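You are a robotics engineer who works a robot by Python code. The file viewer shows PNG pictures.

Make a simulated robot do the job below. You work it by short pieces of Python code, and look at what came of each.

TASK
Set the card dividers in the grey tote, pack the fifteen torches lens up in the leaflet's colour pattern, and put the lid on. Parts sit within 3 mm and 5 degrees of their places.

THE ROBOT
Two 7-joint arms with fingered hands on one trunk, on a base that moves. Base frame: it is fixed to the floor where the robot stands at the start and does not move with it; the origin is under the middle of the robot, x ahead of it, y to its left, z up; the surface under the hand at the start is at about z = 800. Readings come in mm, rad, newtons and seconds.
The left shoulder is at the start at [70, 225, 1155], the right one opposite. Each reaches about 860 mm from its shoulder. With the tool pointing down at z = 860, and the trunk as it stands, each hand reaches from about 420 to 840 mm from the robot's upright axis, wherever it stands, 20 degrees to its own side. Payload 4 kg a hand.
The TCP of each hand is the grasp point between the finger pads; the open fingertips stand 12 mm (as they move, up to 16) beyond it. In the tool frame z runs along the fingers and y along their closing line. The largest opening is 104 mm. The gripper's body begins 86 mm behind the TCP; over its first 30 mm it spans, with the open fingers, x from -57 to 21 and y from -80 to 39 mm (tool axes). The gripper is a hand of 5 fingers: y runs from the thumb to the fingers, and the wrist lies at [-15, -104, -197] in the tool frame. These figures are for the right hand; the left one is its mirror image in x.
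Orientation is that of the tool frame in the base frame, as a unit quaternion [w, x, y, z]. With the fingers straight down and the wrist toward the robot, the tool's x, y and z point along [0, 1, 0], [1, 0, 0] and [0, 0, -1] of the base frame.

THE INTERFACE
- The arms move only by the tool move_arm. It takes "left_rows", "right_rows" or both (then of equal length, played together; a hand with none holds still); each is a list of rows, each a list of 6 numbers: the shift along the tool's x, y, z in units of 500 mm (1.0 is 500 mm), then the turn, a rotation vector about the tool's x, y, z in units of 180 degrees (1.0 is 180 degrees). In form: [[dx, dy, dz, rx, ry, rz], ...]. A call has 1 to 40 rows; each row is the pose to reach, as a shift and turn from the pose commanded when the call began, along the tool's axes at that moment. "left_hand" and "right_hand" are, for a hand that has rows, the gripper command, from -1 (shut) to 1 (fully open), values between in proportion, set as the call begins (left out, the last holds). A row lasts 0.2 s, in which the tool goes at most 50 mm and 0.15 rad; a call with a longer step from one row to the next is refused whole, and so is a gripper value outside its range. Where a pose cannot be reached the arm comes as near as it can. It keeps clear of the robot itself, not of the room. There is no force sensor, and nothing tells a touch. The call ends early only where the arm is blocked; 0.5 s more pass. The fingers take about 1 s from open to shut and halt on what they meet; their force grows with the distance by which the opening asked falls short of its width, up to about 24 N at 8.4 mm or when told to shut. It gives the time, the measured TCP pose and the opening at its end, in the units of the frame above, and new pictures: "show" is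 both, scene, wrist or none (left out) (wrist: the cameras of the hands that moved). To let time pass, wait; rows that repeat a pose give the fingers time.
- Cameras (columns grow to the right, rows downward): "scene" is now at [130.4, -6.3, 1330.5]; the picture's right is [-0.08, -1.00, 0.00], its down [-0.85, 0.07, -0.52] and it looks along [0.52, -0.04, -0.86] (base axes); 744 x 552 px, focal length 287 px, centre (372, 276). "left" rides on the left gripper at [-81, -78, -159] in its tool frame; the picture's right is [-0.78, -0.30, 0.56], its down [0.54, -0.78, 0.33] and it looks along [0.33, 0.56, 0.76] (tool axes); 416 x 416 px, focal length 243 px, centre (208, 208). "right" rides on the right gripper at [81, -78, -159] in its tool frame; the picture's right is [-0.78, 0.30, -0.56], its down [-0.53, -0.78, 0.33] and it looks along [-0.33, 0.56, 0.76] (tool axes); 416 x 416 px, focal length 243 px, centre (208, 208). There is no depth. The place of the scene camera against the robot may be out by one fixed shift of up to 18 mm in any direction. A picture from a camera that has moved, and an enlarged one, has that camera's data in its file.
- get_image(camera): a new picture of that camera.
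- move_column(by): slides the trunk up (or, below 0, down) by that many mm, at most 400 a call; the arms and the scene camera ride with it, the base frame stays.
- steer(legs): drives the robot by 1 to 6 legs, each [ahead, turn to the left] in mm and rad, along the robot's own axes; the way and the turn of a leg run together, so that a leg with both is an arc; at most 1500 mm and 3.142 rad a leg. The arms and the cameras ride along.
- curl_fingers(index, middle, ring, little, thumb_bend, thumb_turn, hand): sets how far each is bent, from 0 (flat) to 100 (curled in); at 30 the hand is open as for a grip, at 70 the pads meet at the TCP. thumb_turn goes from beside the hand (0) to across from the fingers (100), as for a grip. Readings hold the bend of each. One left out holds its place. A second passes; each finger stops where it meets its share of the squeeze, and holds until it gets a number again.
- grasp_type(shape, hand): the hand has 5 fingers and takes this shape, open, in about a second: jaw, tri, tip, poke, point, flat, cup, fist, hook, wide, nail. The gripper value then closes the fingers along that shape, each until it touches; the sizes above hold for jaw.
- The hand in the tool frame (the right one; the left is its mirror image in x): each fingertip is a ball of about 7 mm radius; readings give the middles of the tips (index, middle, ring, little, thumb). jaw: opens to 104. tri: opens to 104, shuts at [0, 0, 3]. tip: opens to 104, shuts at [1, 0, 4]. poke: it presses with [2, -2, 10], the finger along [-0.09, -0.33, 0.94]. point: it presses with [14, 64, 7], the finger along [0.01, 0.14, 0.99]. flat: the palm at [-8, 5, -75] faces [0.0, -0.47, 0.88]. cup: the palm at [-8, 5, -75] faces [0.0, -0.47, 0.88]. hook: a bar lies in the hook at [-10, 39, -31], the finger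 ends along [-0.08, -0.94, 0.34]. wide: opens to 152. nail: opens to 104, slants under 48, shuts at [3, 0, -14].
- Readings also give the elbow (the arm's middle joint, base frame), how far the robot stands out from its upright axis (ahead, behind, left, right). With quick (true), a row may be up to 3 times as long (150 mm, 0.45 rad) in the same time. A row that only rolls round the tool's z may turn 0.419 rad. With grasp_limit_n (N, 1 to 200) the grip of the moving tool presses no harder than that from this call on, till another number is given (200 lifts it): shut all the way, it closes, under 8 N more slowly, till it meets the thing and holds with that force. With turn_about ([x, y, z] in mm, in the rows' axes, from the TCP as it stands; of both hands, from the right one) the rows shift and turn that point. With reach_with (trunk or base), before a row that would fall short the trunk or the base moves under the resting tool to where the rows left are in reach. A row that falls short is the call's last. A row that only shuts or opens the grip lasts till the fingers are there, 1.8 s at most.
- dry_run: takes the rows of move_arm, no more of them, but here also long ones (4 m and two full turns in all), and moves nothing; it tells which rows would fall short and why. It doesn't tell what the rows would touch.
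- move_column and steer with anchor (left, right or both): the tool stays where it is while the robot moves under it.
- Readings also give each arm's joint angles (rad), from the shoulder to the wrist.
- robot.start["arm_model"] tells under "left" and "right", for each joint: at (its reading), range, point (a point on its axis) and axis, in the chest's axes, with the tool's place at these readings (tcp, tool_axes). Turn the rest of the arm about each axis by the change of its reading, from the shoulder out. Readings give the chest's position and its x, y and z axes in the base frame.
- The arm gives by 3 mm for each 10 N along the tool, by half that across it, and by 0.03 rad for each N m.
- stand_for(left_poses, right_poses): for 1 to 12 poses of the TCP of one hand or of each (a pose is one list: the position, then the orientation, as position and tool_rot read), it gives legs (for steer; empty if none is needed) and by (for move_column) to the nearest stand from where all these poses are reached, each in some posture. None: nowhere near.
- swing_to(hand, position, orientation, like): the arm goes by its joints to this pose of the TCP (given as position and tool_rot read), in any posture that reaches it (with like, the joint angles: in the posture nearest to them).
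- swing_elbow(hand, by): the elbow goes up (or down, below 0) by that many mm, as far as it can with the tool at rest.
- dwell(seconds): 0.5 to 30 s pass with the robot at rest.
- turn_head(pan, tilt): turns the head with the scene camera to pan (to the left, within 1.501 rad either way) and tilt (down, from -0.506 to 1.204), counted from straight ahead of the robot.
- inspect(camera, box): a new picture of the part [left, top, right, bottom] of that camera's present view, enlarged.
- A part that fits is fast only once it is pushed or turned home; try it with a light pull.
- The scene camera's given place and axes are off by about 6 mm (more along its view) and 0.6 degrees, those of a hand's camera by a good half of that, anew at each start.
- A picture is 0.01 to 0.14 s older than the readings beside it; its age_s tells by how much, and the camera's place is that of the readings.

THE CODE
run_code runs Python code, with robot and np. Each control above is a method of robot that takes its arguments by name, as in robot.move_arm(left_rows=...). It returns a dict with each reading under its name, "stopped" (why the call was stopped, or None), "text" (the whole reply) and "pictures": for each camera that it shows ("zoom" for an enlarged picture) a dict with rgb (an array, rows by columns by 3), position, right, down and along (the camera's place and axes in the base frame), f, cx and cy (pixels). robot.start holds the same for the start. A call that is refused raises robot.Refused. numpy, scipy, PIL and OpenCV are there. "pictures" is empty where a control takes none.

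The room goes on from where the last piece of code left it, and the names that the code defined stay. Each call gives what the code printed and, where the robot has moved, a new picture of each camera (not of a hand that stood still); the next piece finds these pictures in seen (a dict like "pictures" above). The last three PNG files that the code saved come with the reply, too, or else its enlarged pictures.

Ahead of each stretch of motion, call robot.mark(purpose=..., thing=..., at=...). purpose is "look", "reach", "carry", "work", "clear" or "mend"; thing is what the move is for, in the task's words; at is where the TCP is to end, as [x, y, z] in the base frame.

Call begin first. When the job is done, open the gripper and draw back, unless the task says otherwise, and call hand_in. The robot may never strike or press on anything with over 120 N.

Request:
begin()

```text
The code runs in /workdir/runs/start0.
t: 0.0
left_position: [524.9, 189.9, 1096.2]
left_tool_rot: [0.0, 0.708, 0.707, -0.001]
left_opening: 103.8
left_shape: jaw
left_bend: [30.0, 30.0, 30.0, 30.0, 30.0, 97.0]
left_fingertips: [[-6.5, 58.8, 3.0], [11.3, 58.6, 3.4], [27.5, 60.4, -0.4], [43.7, 57.4, -19.2], [-0.1, -58.6, 1.8]]
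left_joint angles: [1.349, 0.738, -0.812, 2.011, 1.044, -1.881, 0.946]
left_elbow: [319.1, 434.8, 1113.4]
right_position: [565.6, -211.8, 1103.2]
right_tool_rot: [0.0, 0.707, 0.707, 0.0]
right_opening: 103.5
right_shape: jaw
right_bend: [30.0, 30.0, 30.0, 30.0, 30.0, 97.0]
right_fingertips: [[5.8, 58.3, 3.0], [-11.0, 58.6, 4.2], [-28.1, 58.8, -0.4], [-43.0, 57.2, -18.7], [0.4, -59.3, 2.0]]
right_joint angles: [1.461, 0.791, -0.949, 1.85, -2.051, 1.73, -2.286]
right_elbow: [312.9, -449.6, 1139.1]
trunk travel left (down, up): [-650.0, 290.0]
robot x, y, heading: [0.7, 2.7, -0.0]
stands out: [642.0, 270.0, 514.0, 528.0]
chest position: [-0.4, 0.1, 1154.7]
chest axes: [[1.0, 0.0, -0.0002], [0.0, 1.0, 0.0], [0.0002, 0.0, 1.0]]
head pan, tilt: [-0.077, 1.026]
at 0 s; pictures: scene, right, left
```

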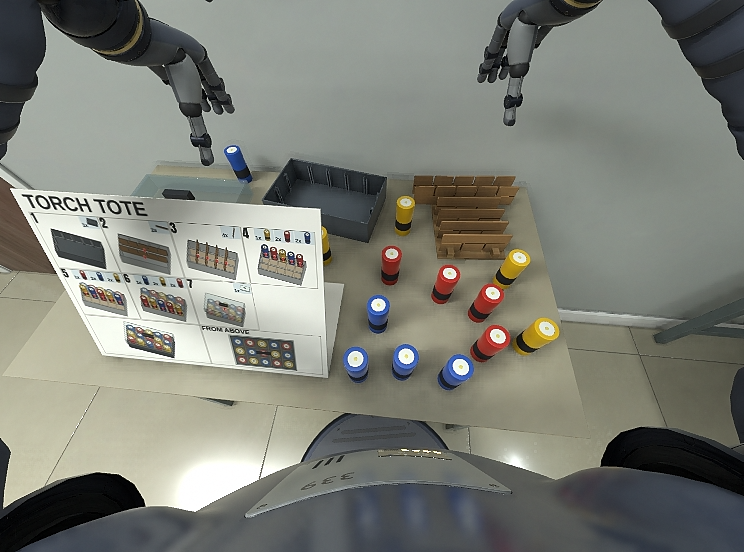

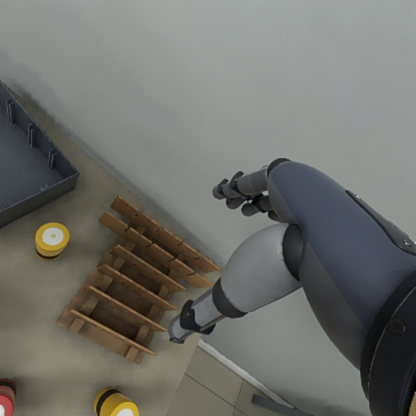

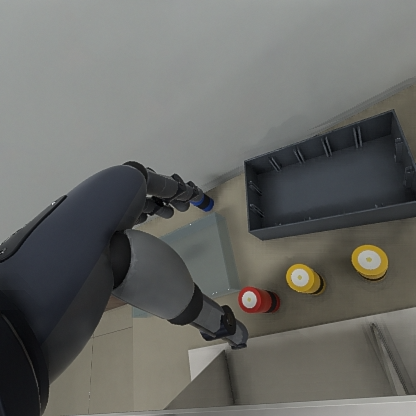

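```python
from PIL import Image
import cv2, json
print(robot.start.keys())
print(robot.start['arm_model'])
for k,p in robot.start['pictures'].items():
    print(k,{a:b for a,b in p.items() if a!='rgb'})
def zoom(cam,box,name=None):
    r=robot.inspect(camera=cam,box=box)
    p=r['pictures']['zoom']
    if name: Image.fromarray(p['rgb']).save(name+'.png')
    return p
z1=zoom('scene',[10,180,180,306],'a1')
z2=zoom('scene',[160,190,340,324],'a2')
z3=zoom('scene',[190,285,330,389],'a3')
print({a:b for a,b in z3.items() if a!='rgb'},z3['rgb'].shape)
```

```text
dict_keys(['stopped', 'text', 't', 'left_position', 'left_tool_rot', 'left_opening', 'left_shape', 'left_bend', 'left_fingertips', 'left_joint angles', 'left_elbow', 'right_position', 'right_tool_rot', 'right_opening', 'right_shape', 'right_bend', 'right_fingertips', 'right_joint angles', 'right_elbow', 'trunk travel left (down, up)', 'robot x, y, heading', 'stands out', 'chest position', 'chest axes', 'head pan, tilt', 'pictures', 'arm_model'])
{'left': {'at': [1.34914, 0.73758, -0.8114, 2.00992, 1.04388, -1.88164, 0.94632], 'range': [[-1.15192, 2.96706], [-0.40143, 2.56563], [-2.56563, 2.56563], [0.03491, 2.51327], [-2.86234, 2.86234], [-2.00713, 2.00713], [-3.00197, 3.00197]], 'point': [[69.8, 155.0, 0.1], [69.8, 225.0, 0.1], [141.3, 291.6, -16.0], [320.6, 436.2, -42.3], [364.8, 367.3, 17.1], [419.8, 204.6, 139.4], [452.8, 204.5, 95.5]], 'axis': [[0.0, -1.0, 0.0], [0.2197, 0.0, 0.9756], [-0.722, -0.6725, 0.1626], [0.2924, -0.5095, -0.8093], [-0.2606, 0.7718, -0.5801], [-0.6482, -0.5851, -0.4873], [-0.6015, 0.001, 0.7989]], 'slides': [False, False, False, False, False, False, False], 'tcp': [524.1, 189.3, -57.9], 'tool_axes': [[0.0002, 1.0, -0.0012], [1.0, -0.0002, -0.0004], [-0.0004, -0.0012, -1.0]]}, 'right': {'at':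 [1.46032, 0.79081, -0.94946, 1.8497, -2.05146, 1.72997, -2.28586], 'range': [[-1.15192, 2.96706], [-0.40143, 2.56563], [-2.56563, 2.56563], [0.03491, 2.51327], [-2.86234, 2.86234], [-2.00713, 2.00713], [-3.00197, 3.00197]], 'point': [[69.8, -155.0, 0.1], [69.8, -225.0, 0.1], [139.0, -295.4, -7.6], [313.2, -448.1, -15.2], [372.0, -384.7, 37.4], [460.8, -227.6, 146.3], [493.9, -227.6, 102.3]], 'axis': [[0.0, -1.0, 0.0], [-0.11, 0.0, -0.9939], [0.699, -0.7109, -0.0774], [-0.3218, -0.4094, 0.8537], [0.4215, 0.7455, 0.5163], [-0.603, 0.6557, -0.4544], [0.6019, 0.0001, -0.7986]], 'slides': [False, False, False, False, False, False, False], 'tcp': [565.3, -212.5, -51.0], 'tool_axes': [[-0.0001, 1.0, 0.0001], [1.0, 0.0001, 0.0001], [0.0001, 0.0001, -1.0]]}}
scene {'position': array([ 130.4,   -6.3, 1330.5]), 'right': array([-0.0774, -0.997 ,  0.    ]), 'down': array([-0.8531,  0.0662, -0.5175]), 'along': array([ 0.516 , -0.04  , -0.8557]), 'f': 287.3, 'cx': 372.0, 'cy': 276.0, 'age_s': 0.051}
right {'position': array([ 487.1, -130.6, 1263.5]), 'right': array([ 0.2979, -0.7756,  0.5564]), 'down': array([-0.7769, -0.5357, -0.3307]), 'along': array([ 0.5546, -0.3339, -0.7622]), 'f': 242.7, 'cx': 208.0, 'cy': 208.0, 'age_s': 0.044}
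left {'position': array([ 445.3,  109. , 1255.7]), 'right': array([-0.2971, -0.7767, -0.5553]), 'down': array([-0.7777,  0.5343, -0.3312]), 'along': array([ 0.554 ,  0.3334, -0.7628]), 'f': 242.7, 'cx': 208.0, 'cy': 208.0, 'age_s': 0.043}
{'position': array([ 130.4,   -6.3, 1330.5]), 'right': array([-0.0774, -0.997 ,  0.    ]), 'down': array([-0.8531,  0.0662, -0.5175]), 'along': array([ 0.516 , -0.04  , -0.8557]), 'f': 1524.8, 'cx': 966.5, 'cy': -47.8, 'age_s': 0.051} (552, 744, 3)
at 0 s; pictures: a1.png, a2.png, a3.png
```

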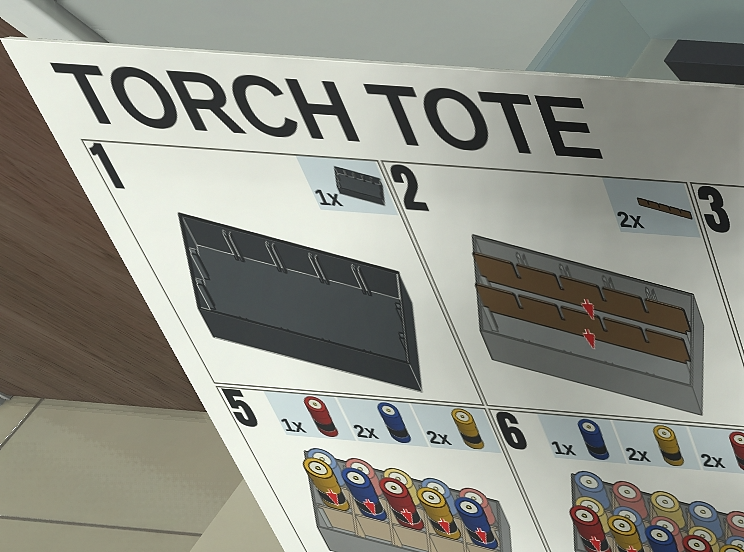

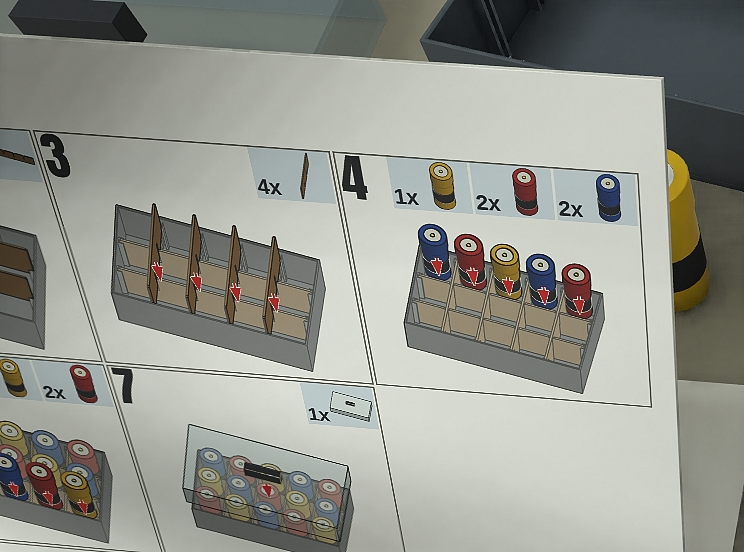

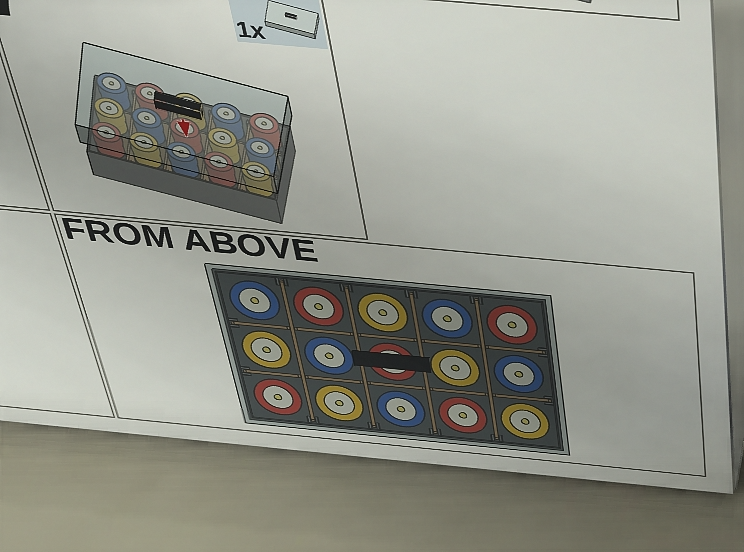

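```python
z4=zoom('scene',[255,145,395,249],'a1')
z5=zoom('scene',[400,165,540,269],'a2')
z6=zoom('scene',[120,135,260,239],'a3')
```

```text
at 0 s; pictures: a1.png, a2.png, a3.png
```

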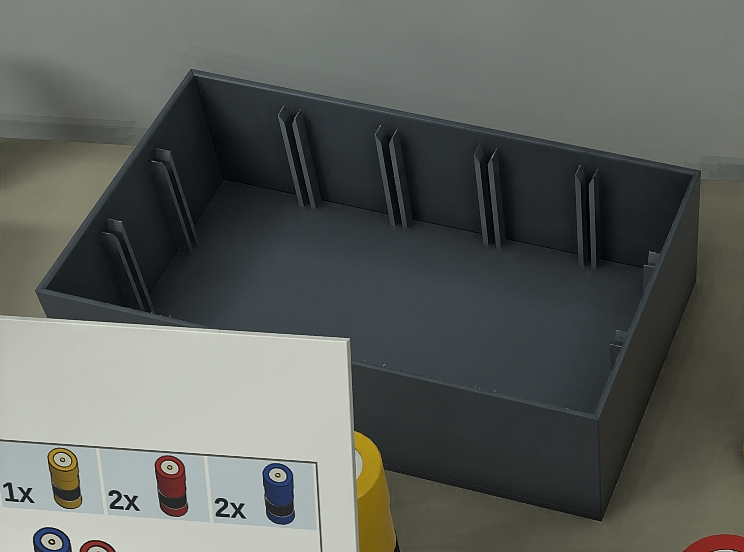

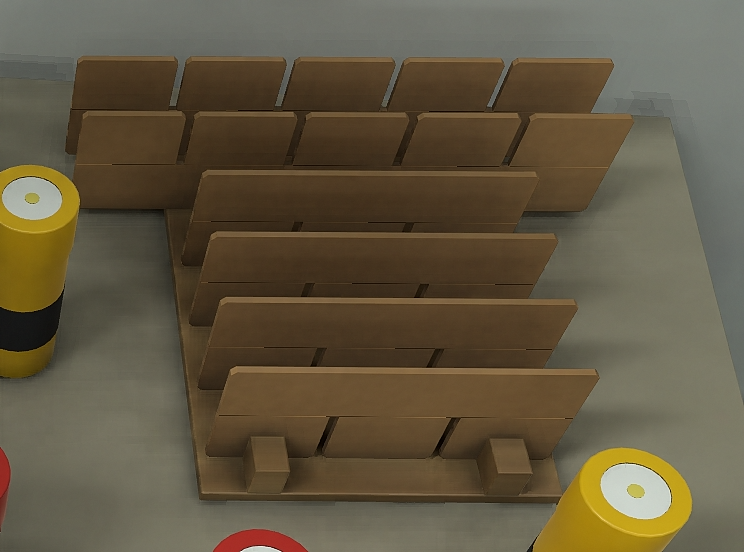

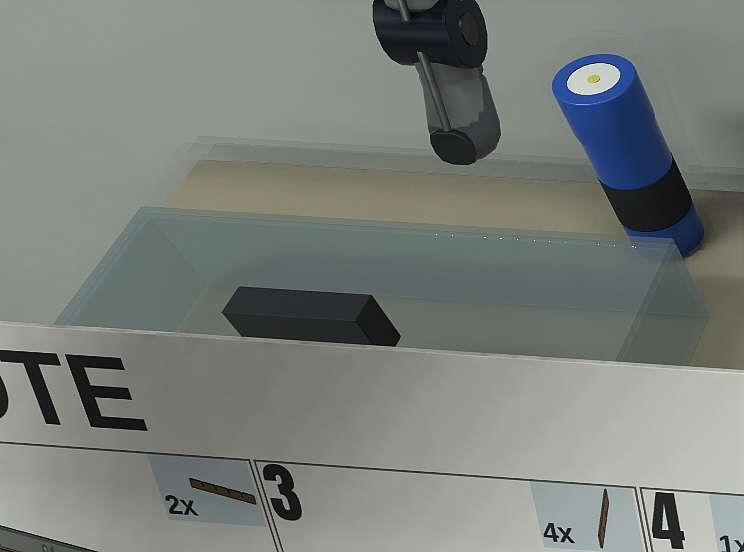

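```python
z7=zoom('left',[230,85,416,271],'a1')
z8=zoom('left',[130,180,290,340],'a2')
z9=zoom('right',[45,185,235,375],'a3')
```

```text
at 0 s; pictures: a1.png, a2.png, a3.png
```

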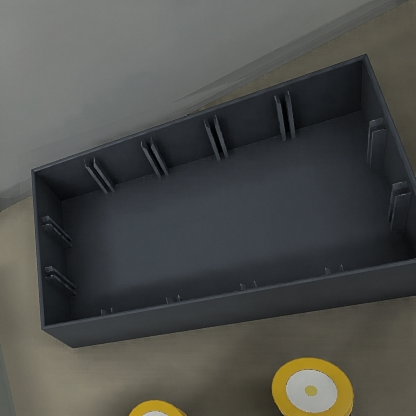

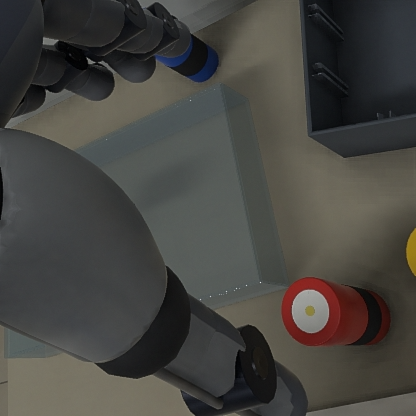

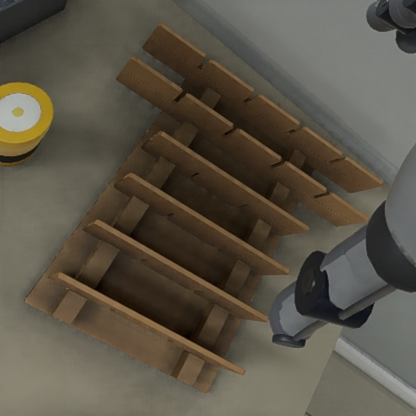

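```python
np.set_printoptions(precision=1,suppress=True,linewidth=150)
from scipy.spatial.transform import Rotation as Rot
from scipy.optimize import least_squares
def ray(p,u,v):
    d=np.array(p['along'])+np.array(p['right'])*(u-p['cx'])/p['f']+np.array(p['down'])*(v-p['cy'])/p['f']
    return np.array(p['position'],float),d/np.linalg.norm(d)
def onz(p,u,v,z):
    o,d=ray(p,u,v); return o+d*(z-o[2])/d[2]
def proj(p,X):
    X=np.asarray(X,float)-p['position']
    z=X@p['along']
    return np.stack([p['cx']+p['f']*(X@p['right'])/z,p['cy']+p['f']*(X@p['down'])/z],-1)
def tri(*obs):
    A=np.zeros((3,3));b=np.zeros(3);rs=[]
    for p,u,v in obs:
        o,d=ray(p,u,v);M=np.eye(3)-np.outer(d,d);A+=M;b+=M@o;rs.append((o,M))
    X=np.linalg.solve(A,b)
    return X,np.array([np.linalg.norm(M@(X-o)) for o,M in rs])
S0=robot.start['pictures']
print('tote FL',tri((z4,191,70),(z7,31,170)))
print('tote FR',tri((z4,700,171),(z7,366,55)))
print('tote NL',tri((z4,36,291),(z7,42,327)))
z10=zoom('right',[0,70,180,250],'a1')
print('long0 L',tri((z5,78,57),(z9,162,25)))
print('long0 R',tri((z5,613,58),(z9,382,181)))
print('long1 L',tri((z5,85,112),(z9,133,58)))
print('short0 L',tri((z5,204,171),(z9,160,131)))
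print('short0 R',tri((z5,537,172),(z9,309,227)))
print('short3 L',tri((z5,232,367),(z9,60,273)))
print('short3 R',tri((z5,598,369),(z9,244,370)))
print('rack NL',tri((z5,200,499),(z9,25,300)))
print('yellow',tri((z5,32,198),(z9,17,112)))
z11=zoom('scene',[330,230,570,408],'a2')
z12=zoom('left',[160,220,416,416],'a3')
```

```text
tote FL (array([796.6, 162.5, 844.7]), array([7.8, 7.8]))
tote FR (array([699.1, -82.6, 846.5]), array([6.2, 6.2]))
tote NL (array([640.9, 216.6, 854.5]), array([7.3, 7.3]))
long0 L (array([ 685.9, -146.1,  866.2]), array([6.2, 6.2]))
long0 R (array([ 675.9, -392.2,  853.4]), array([8.5, 8.5]))
long1 L (array([ 649.5, -142.7,  866.9]), array([7., 7.]))
short0 L (array([ 612.5, -188. ,  863.2]), array([7.7, 7.7]))
short0 R (array([ 604.7, -333.9,  856.1]), array([7.6, 7.6]))
short3 L (array([ 505.4, -178.6,  861.8]), array([7., 7.]))
short3 R (array([ 494.1, -323.1,  857.8]), array([7.4, 7.4]))
rack NL (array([ 485.9, -174.4,  799.3]), array([7.1, 7.1]))
yellow (array([ 571.2, -105.3,  895.4]), array([7.2, 7.2]))
at 0 s; pictures: a1.png, a2.png, a3.png
```

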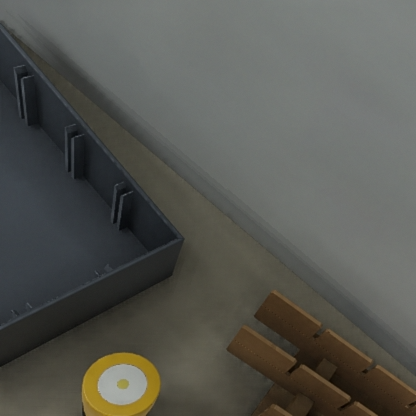

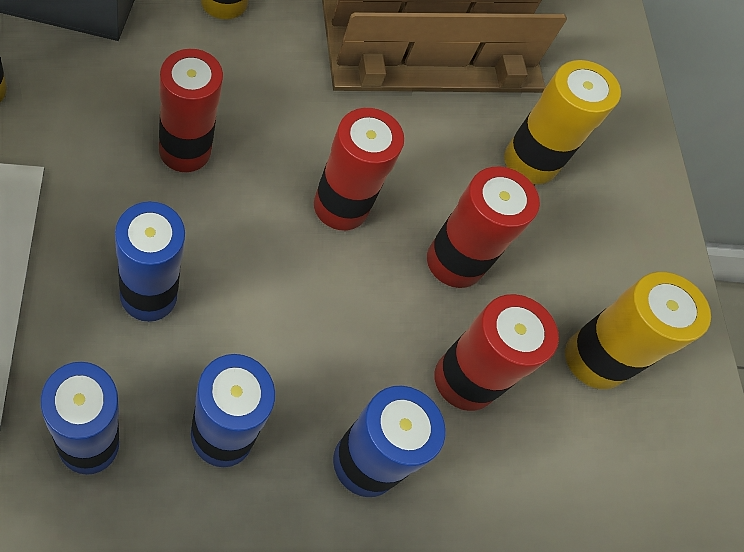

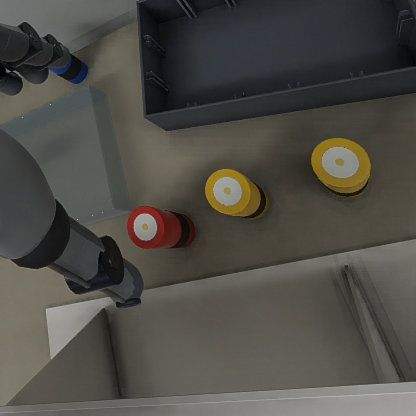

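```python
import time,datetime
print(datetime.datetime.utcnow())
def zbox(cam,u,v,half):
    W,H=(744,552) if cam=='scene' else (416,416)
    hw=half*W/H
    l=int(round(min(max(u-hw,0),W-2*hw)));t=int(round(min(max(v-half,0),H-2*half)))
    return [l,t,int(round(l+2*hw)),int(round(t+2*half))]
def conv(p,q,u,v):
    return q['cx']+(u-p['cx'])*q['f']/p['f'], q['cy']+(v-p['cy'])*q['f']/p['f']
def lens_in(z,uz,vz,maxd=60):
    im=cv2.GaussianBlur(z['rgb'],(0,0),1.0).astype(float)
    mx=im.max(2);mn=im.min(2)
    m=((mn>110)&((mx-mn)<0.2*mx)).astype(np.uint8)
    m=cv2.morphologyEx(m,cv2.MORPH_OPEN,np.ones((3,3),np.uint8))
    cs,h=cv2.findContours(m,cv2.RETR_CCOMP,cv2.CHAIN_APPROX_NONE)
    best=None
    for i,c in enumerate(cs):
        if h[0][i][3]>=0 or h[0][i][2]<0 or len(c)<30: continue
        e=cv2.fitEllipse(c)
        if abs(cv2.contourArea(c)/(np.pi*e[1][0]*e[1][1]/4)-1)>0.06: continue
        d=np.hypot(e[0][0]-uz,e[0][1]-vz)
        if d<maxd and (best is None or d<best[0]): best=(d,e)
    if best is None: return None
    e=best[1]
    yy,xx=np.mgrid[:im.shape[0],:im.shape[1]]
    r=min(e[1])/2
    mk=np.hypot(xx-e[0][0],yy-e[0][1])<0.6*r
    s=(im[...,0]+im[...,1])/2-im[...,2]
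    s0=np.median(s[mk]); s1=np.percentile(s[mk],98)
    w=np.clip((s-s0)/(s1-s0)*2-0.5,0,1)*mk
    return (xx*w).sum()/w.sum()+0.5,(yy*w).sum()/w.sum()+0.5,e
def lens(cam,p,u,v,half=None):
    half=half or (46 if cam=='scene' else 35)
    z=zoom(cam,zbox(cam,u,v,half))
    r=lens_in(z,*conv(p,z,u,v))
    if r is None: return None
    return conv(z,p,r[0],r[1])+(max(r[2][1])*p['f']/z['f'],)
L0={'scene':{'B1':(356,358),'B2':(406,356),'B3':(461,367),'B4':(378,305),'B5':(232,149),'R1':(392,253),'R2':(450,273),'R3':(493,293),'R4':(498,336),'Y1':(406,201),'Y2':(520,257),'Y3':(547,328)},
'left':{'R5':(249,299),'Y4':(300,278),'Y5':(369,260)},
'right':{'Y1':(53,236),'Y2':(124,412)}}
res0={}
for cam in L0:
    for n,(u,v) in L0[cam].items():
        r=lens(cam,S0[cam],u,v);res0[cam,n]=r;print(cam,n,None if r is None else np.round(r,2).tolist())
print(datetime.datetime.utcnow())
za=zoom('scene',zbox('scene',205,140,46),'a1')
zb=zoom('scene',zbox('scene',500,95,50),'a2')
zc=zoom('right',[150,150,340,360],'a3')
```

```text
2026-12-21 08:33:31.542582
scene B1 [355.55, 358.79, 15.71]
scene B2 [406.33, 356.2, 15.84]
scene B3 [460.91, 366.91, 17.16]
scene B4 [378.44, 304.88, 13.91]
scene B5 [231.72, 149.86, 9.92]
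scene R1 [391.81, 253.62, 12.44]
scene R2 [449.77, 273.41, 13.37]
scene R3 [492.85, 293.15, 14.56]
scene R4 [497.94, 336.11, 16.31]
scene Y1 [405.96, 202.34, 10.91]
scene Y2 [519.75, 257.51, 13.52]
scene Y3 [546.99, 328.49, 16.7]
left R5 [249.25, 299.62, 16.39]
left Y4 [299.76, 277.49, 17.82]
left Y5 [369.1, 259.74, 22.79]
right Y1 [53.23, 236.23, 20.94]
right Y2 None
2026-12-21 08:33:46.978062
at 0 s; pictures: a1.png, a2.png, a3.png
```

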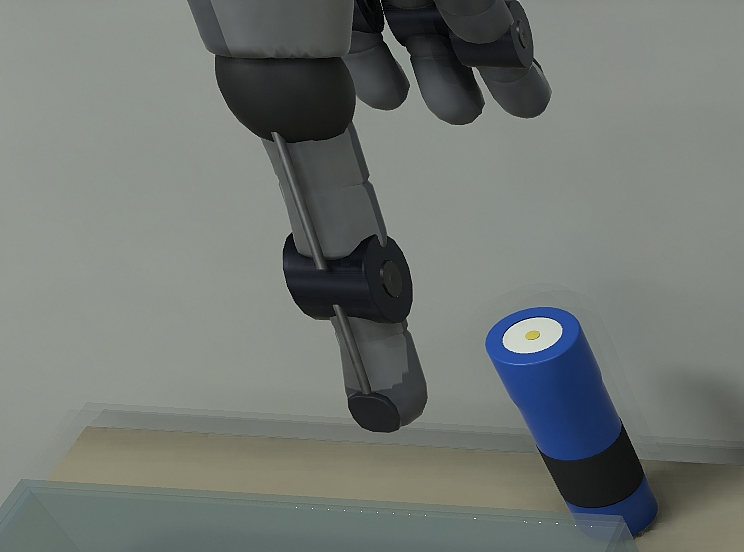

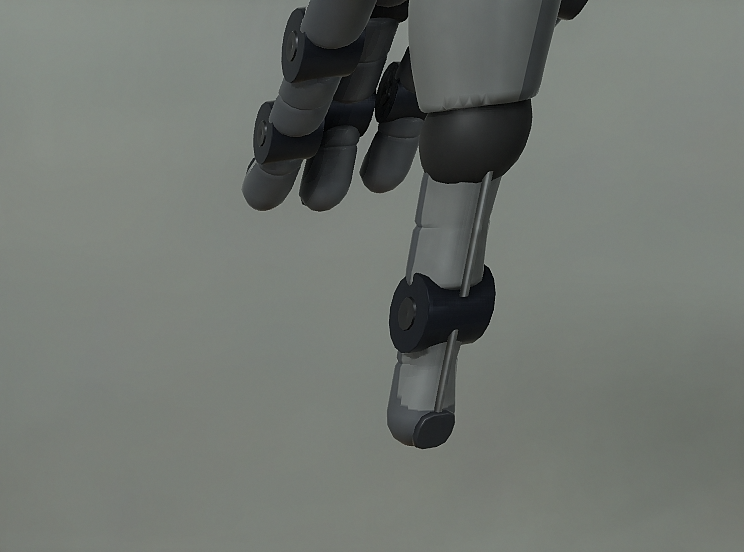

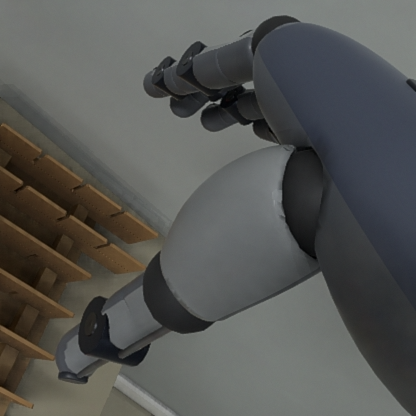

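```python
def qR(q): return Rot.from_quat([q[1],q[2],q[3],q[0]]).as_matrix()
def Rq(R):
    q=Rot.from_matrix(R).as_quat(); return [float(q[3]),float(q[0]),float(q[1]),float(q[2])]
def pose(r,h): return np.array(r[h+'_position'],float),qR(r[h+'_tool_rot'])
def tips(r,h):
    P,R=pose(r,h); return P+np.array(r[h+'_fingertips'])@R.T
def draw(p,pts,name,rad=None,scale=1,lines=None):
    im=cv2.resize(p['rgb'],None,fx=scale,fy=scale,interpolation=cv2.INTER_CUBIC).copy()
    for X in pts:
        u,v=proj(p,X)*scale
        rr=3 if rad is None else rad*p['f']/((np.array(X)-p['position'])@p['along'])*scale
        cv2.circle(im,(int((u-.5)*16),int((v-.5)*16)),int(rr*16),(255,0,255),1,cv2.LINE_AA,4)
    for A,B in (lines or []):
        a=proj(p,A)*scale-.5;b=proj(p,B)*scale-.5
        cv2.line(im,tuple((a*16).astype(int)),tuple((b*16).astype(int)),(0,255,0),1,cv2.LINE_AA,4)
    Image.fromarray(im).save(name+'.png')
r0=robot.start
draw(za,tips(r0,'left'),'a1',7);draw(zb,tips(r0,'right'),'a2',7);draw(zc,tips(r0,'right'),'a3',7,2)
print(proj(za,tips(r0,'left')),proj(zb,tips(r0,'right')))
print(r0['right_position'],r0['right_tool_rot'],S0['right']['position'].tolist(),S0['right']['along'].tolist())
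```

```text
[[474.4  83.3]
 [402.2  88.5]
 [329.6  71.7]
 [215.4   0.1]
 [334.5 381.6]] [[217.9 188.5]
 [273.1 190.3]
 [336.1 170.1]
 [413.8  98. ]
 [360.8 416.7]]
[565.6, -211.8, 1103.2] [0.0, 0.707, 0.707, 0.0] [487.1, -130.6, 1263.5] [0.5546, -0.3339, -0.7622]
at 0 s; pictures: a1.png, a2.png, a3.png
```

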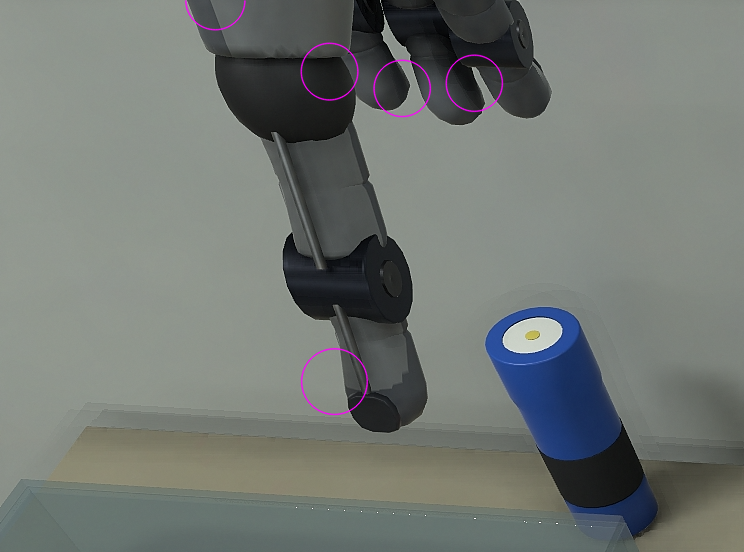

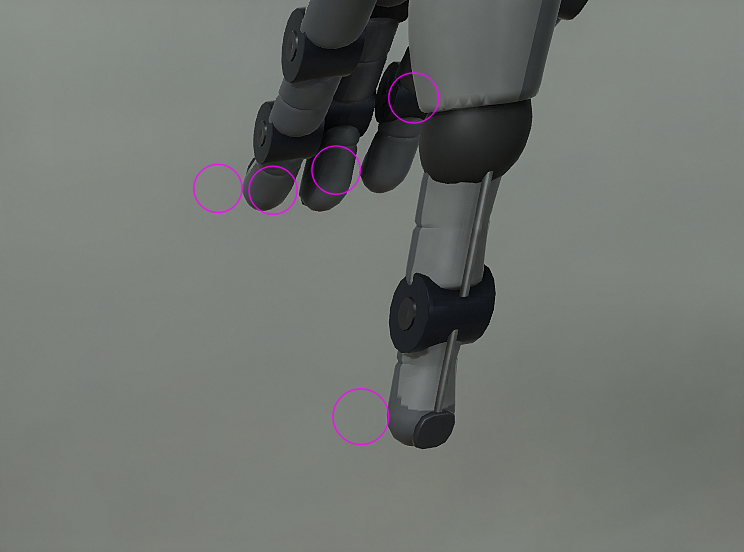

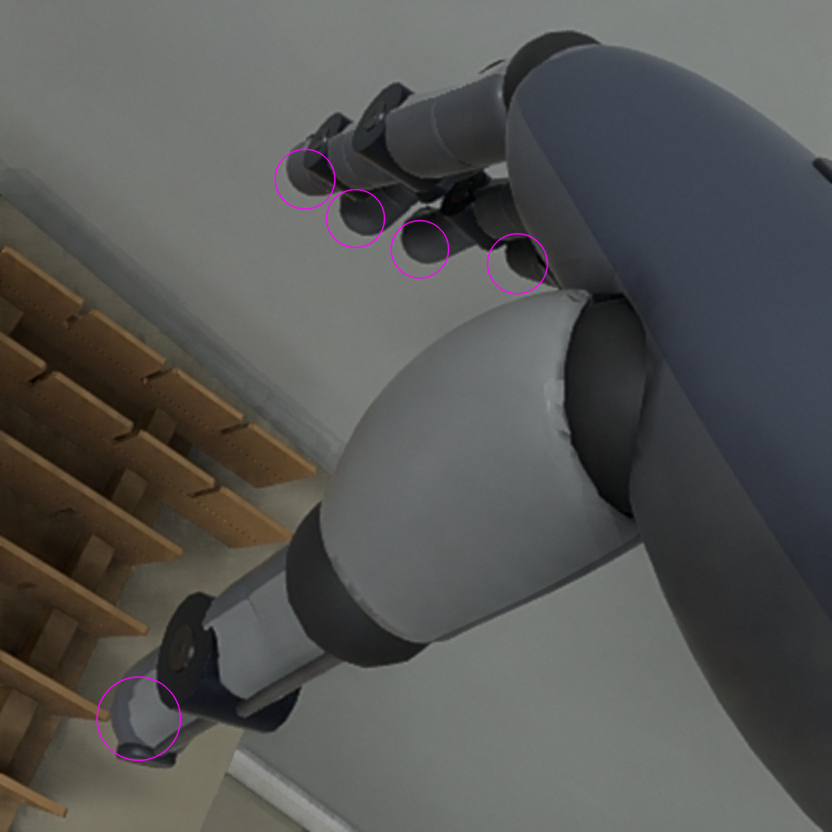

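```python
def hires(cam,box=None,s=4):
    W,H=(744,552) if cam=='scene' else (416,416)
    tw,th=W//s,H//s
    assert tw*s==W and th*s==H
    box=box or [0,0,W,H]
    box=[max(0,int(box[0])),max(0,int(box[1])),min(W,int(box[2])),min(H,int(box[3]))]
    big=np.zeros((H*s,W*s,3),np.uint8);out=None
    for t in range(box[1],box[3],th):
        for l in range(box[0],box[2],tw):
            l2=min(l,W-tw);t2=min(t,H-th)
            z=zoom(cam,[l2,t2,l2+tw,t2+th])
            big[t2*s:t2*s+H,l2*s:l2*s+W]=z['rgb']
            if out is None:
                out={k:v for k,v in z.items() if k!='rgb'};out['cx']=z['cx']+l2*s;out['cy']=z['cy']+t2*s
    out['rgb']=big;out['cam']=cam;out['s']=s
    return out
def crop(p,l,t,r,b,scale=1,gain=1):
    l,t,r,b=[int(x) for x in (l,t,r,b)]
    l=max(l,0);t=max(t,0)
    q=dict(p);im=p['rgb'][t:b,l:r]
    if scale!=1: im=cv2.resize(im,None,fx=scale,fy=scale,interpolation=cv2.INTER_CUBIC)
    if gain!=1: im=np.clip(255*(im/255.)**(1/gain),0,255).astype(np.uint8)
    q['rgb']=im;q['f']=p['f']*scale;q['cx']=(p['cx']-l)*scale;q['cy']=(p['cy']-t)*scale
    return q
def save(p,name): Image.fromarray(p['rgb']).save(name+'.png')
V={}
V['s0']=hires('scene',[0,130,620,440],6)
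V['l0']=hires('left',[104,0,416,416],4)
V['r0']=hires('right',[0,0,312,416],4)
for k,p in V.items(): print(k,p['f'],p['cx'],p['cy'],p['position'])
cl=crop(V['l0'],940,400,1664,1000,1.5,1.6);save(cl,'a1')
cr=crop(V['r0'],0,300,960,1500,1,1.4);save(cr,'a2')
cs=crop(V['s0'],1540,900,2380,1500,1.3,1.6);save(cs,'a3')
```

```text
s0 1723.7 2232.0 1656.0 [ 130.4   -6.3 1330.5]
l0 970.7 832.0 832.0 [ 445.3  109.  1255.7]
r0 970.7 832.0 832.0 [ 487.1 -130.6 1263.5]
at 0 s; pictures: a1.png, a2.png, a3.png
```

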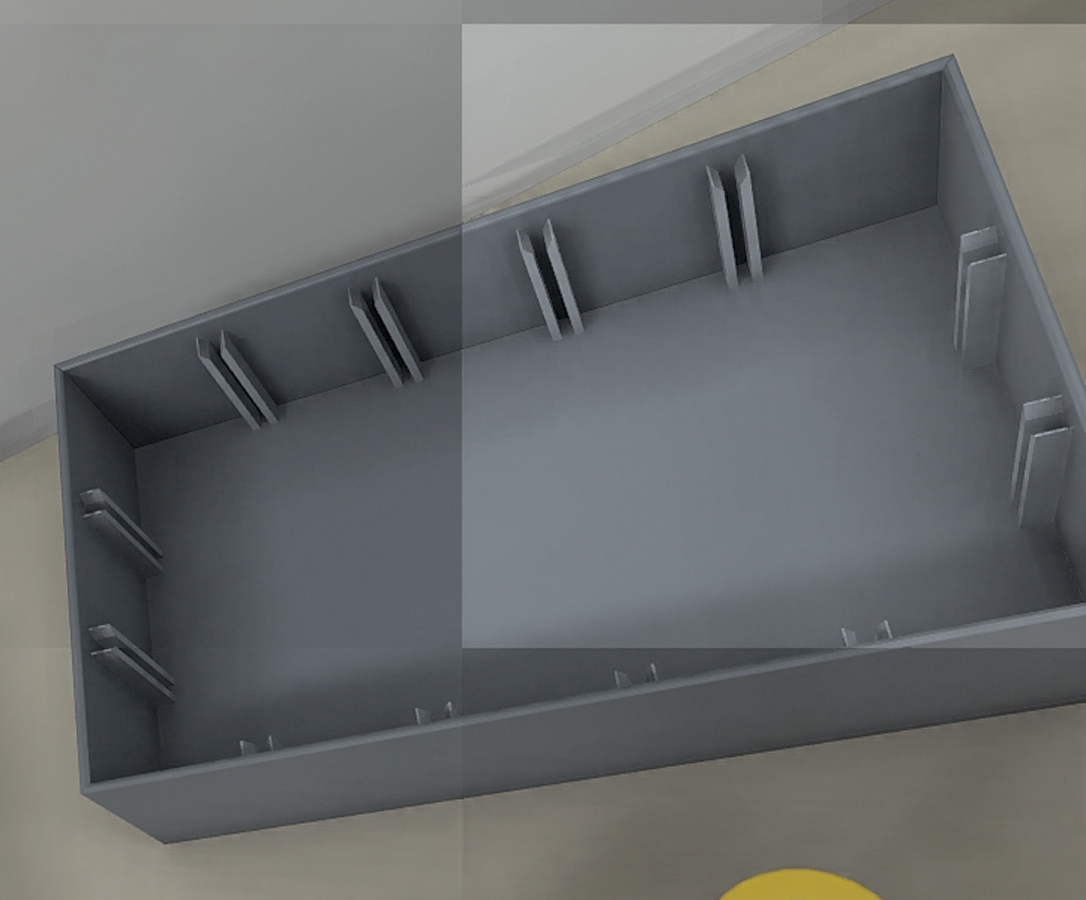

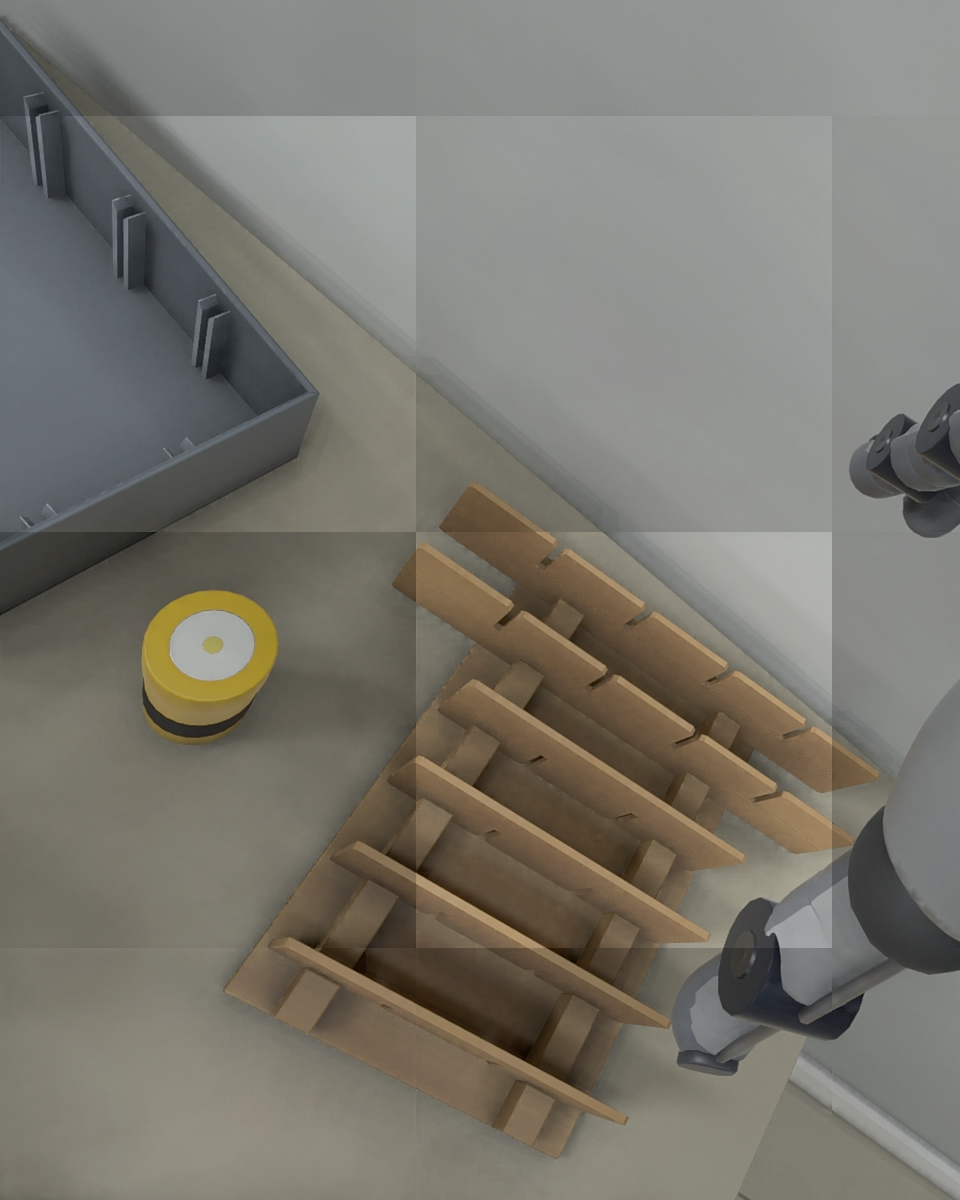

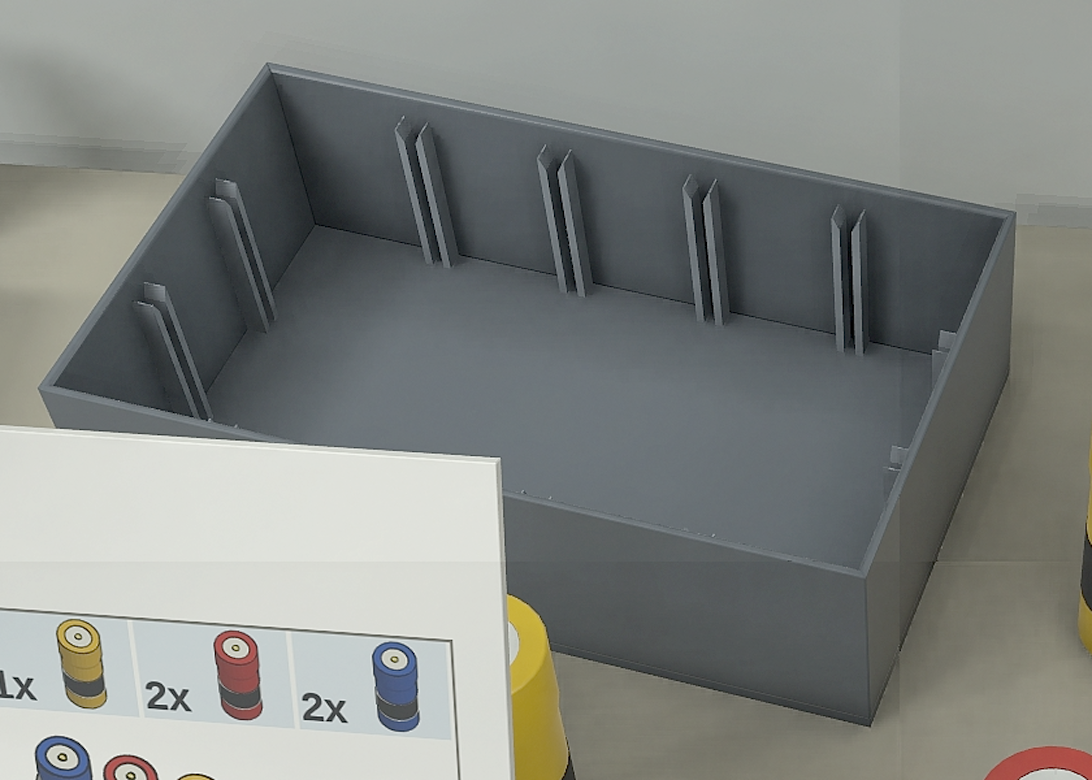

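```python
cs2=crop(V['s0'],2420,1020,3160,1600,1.6,1.3);save(cs2,'a1')
cr2=crop(V['r0'],200,760,920,1480,1.6,1.3);save(cr2,'a2')
cl2=crop(V['l0'],416,700,1664,1664,1,1.2);save(cl2,'a3')
```

```text
at 0 s; pictures: a1.png, a2.png, a3.png
```

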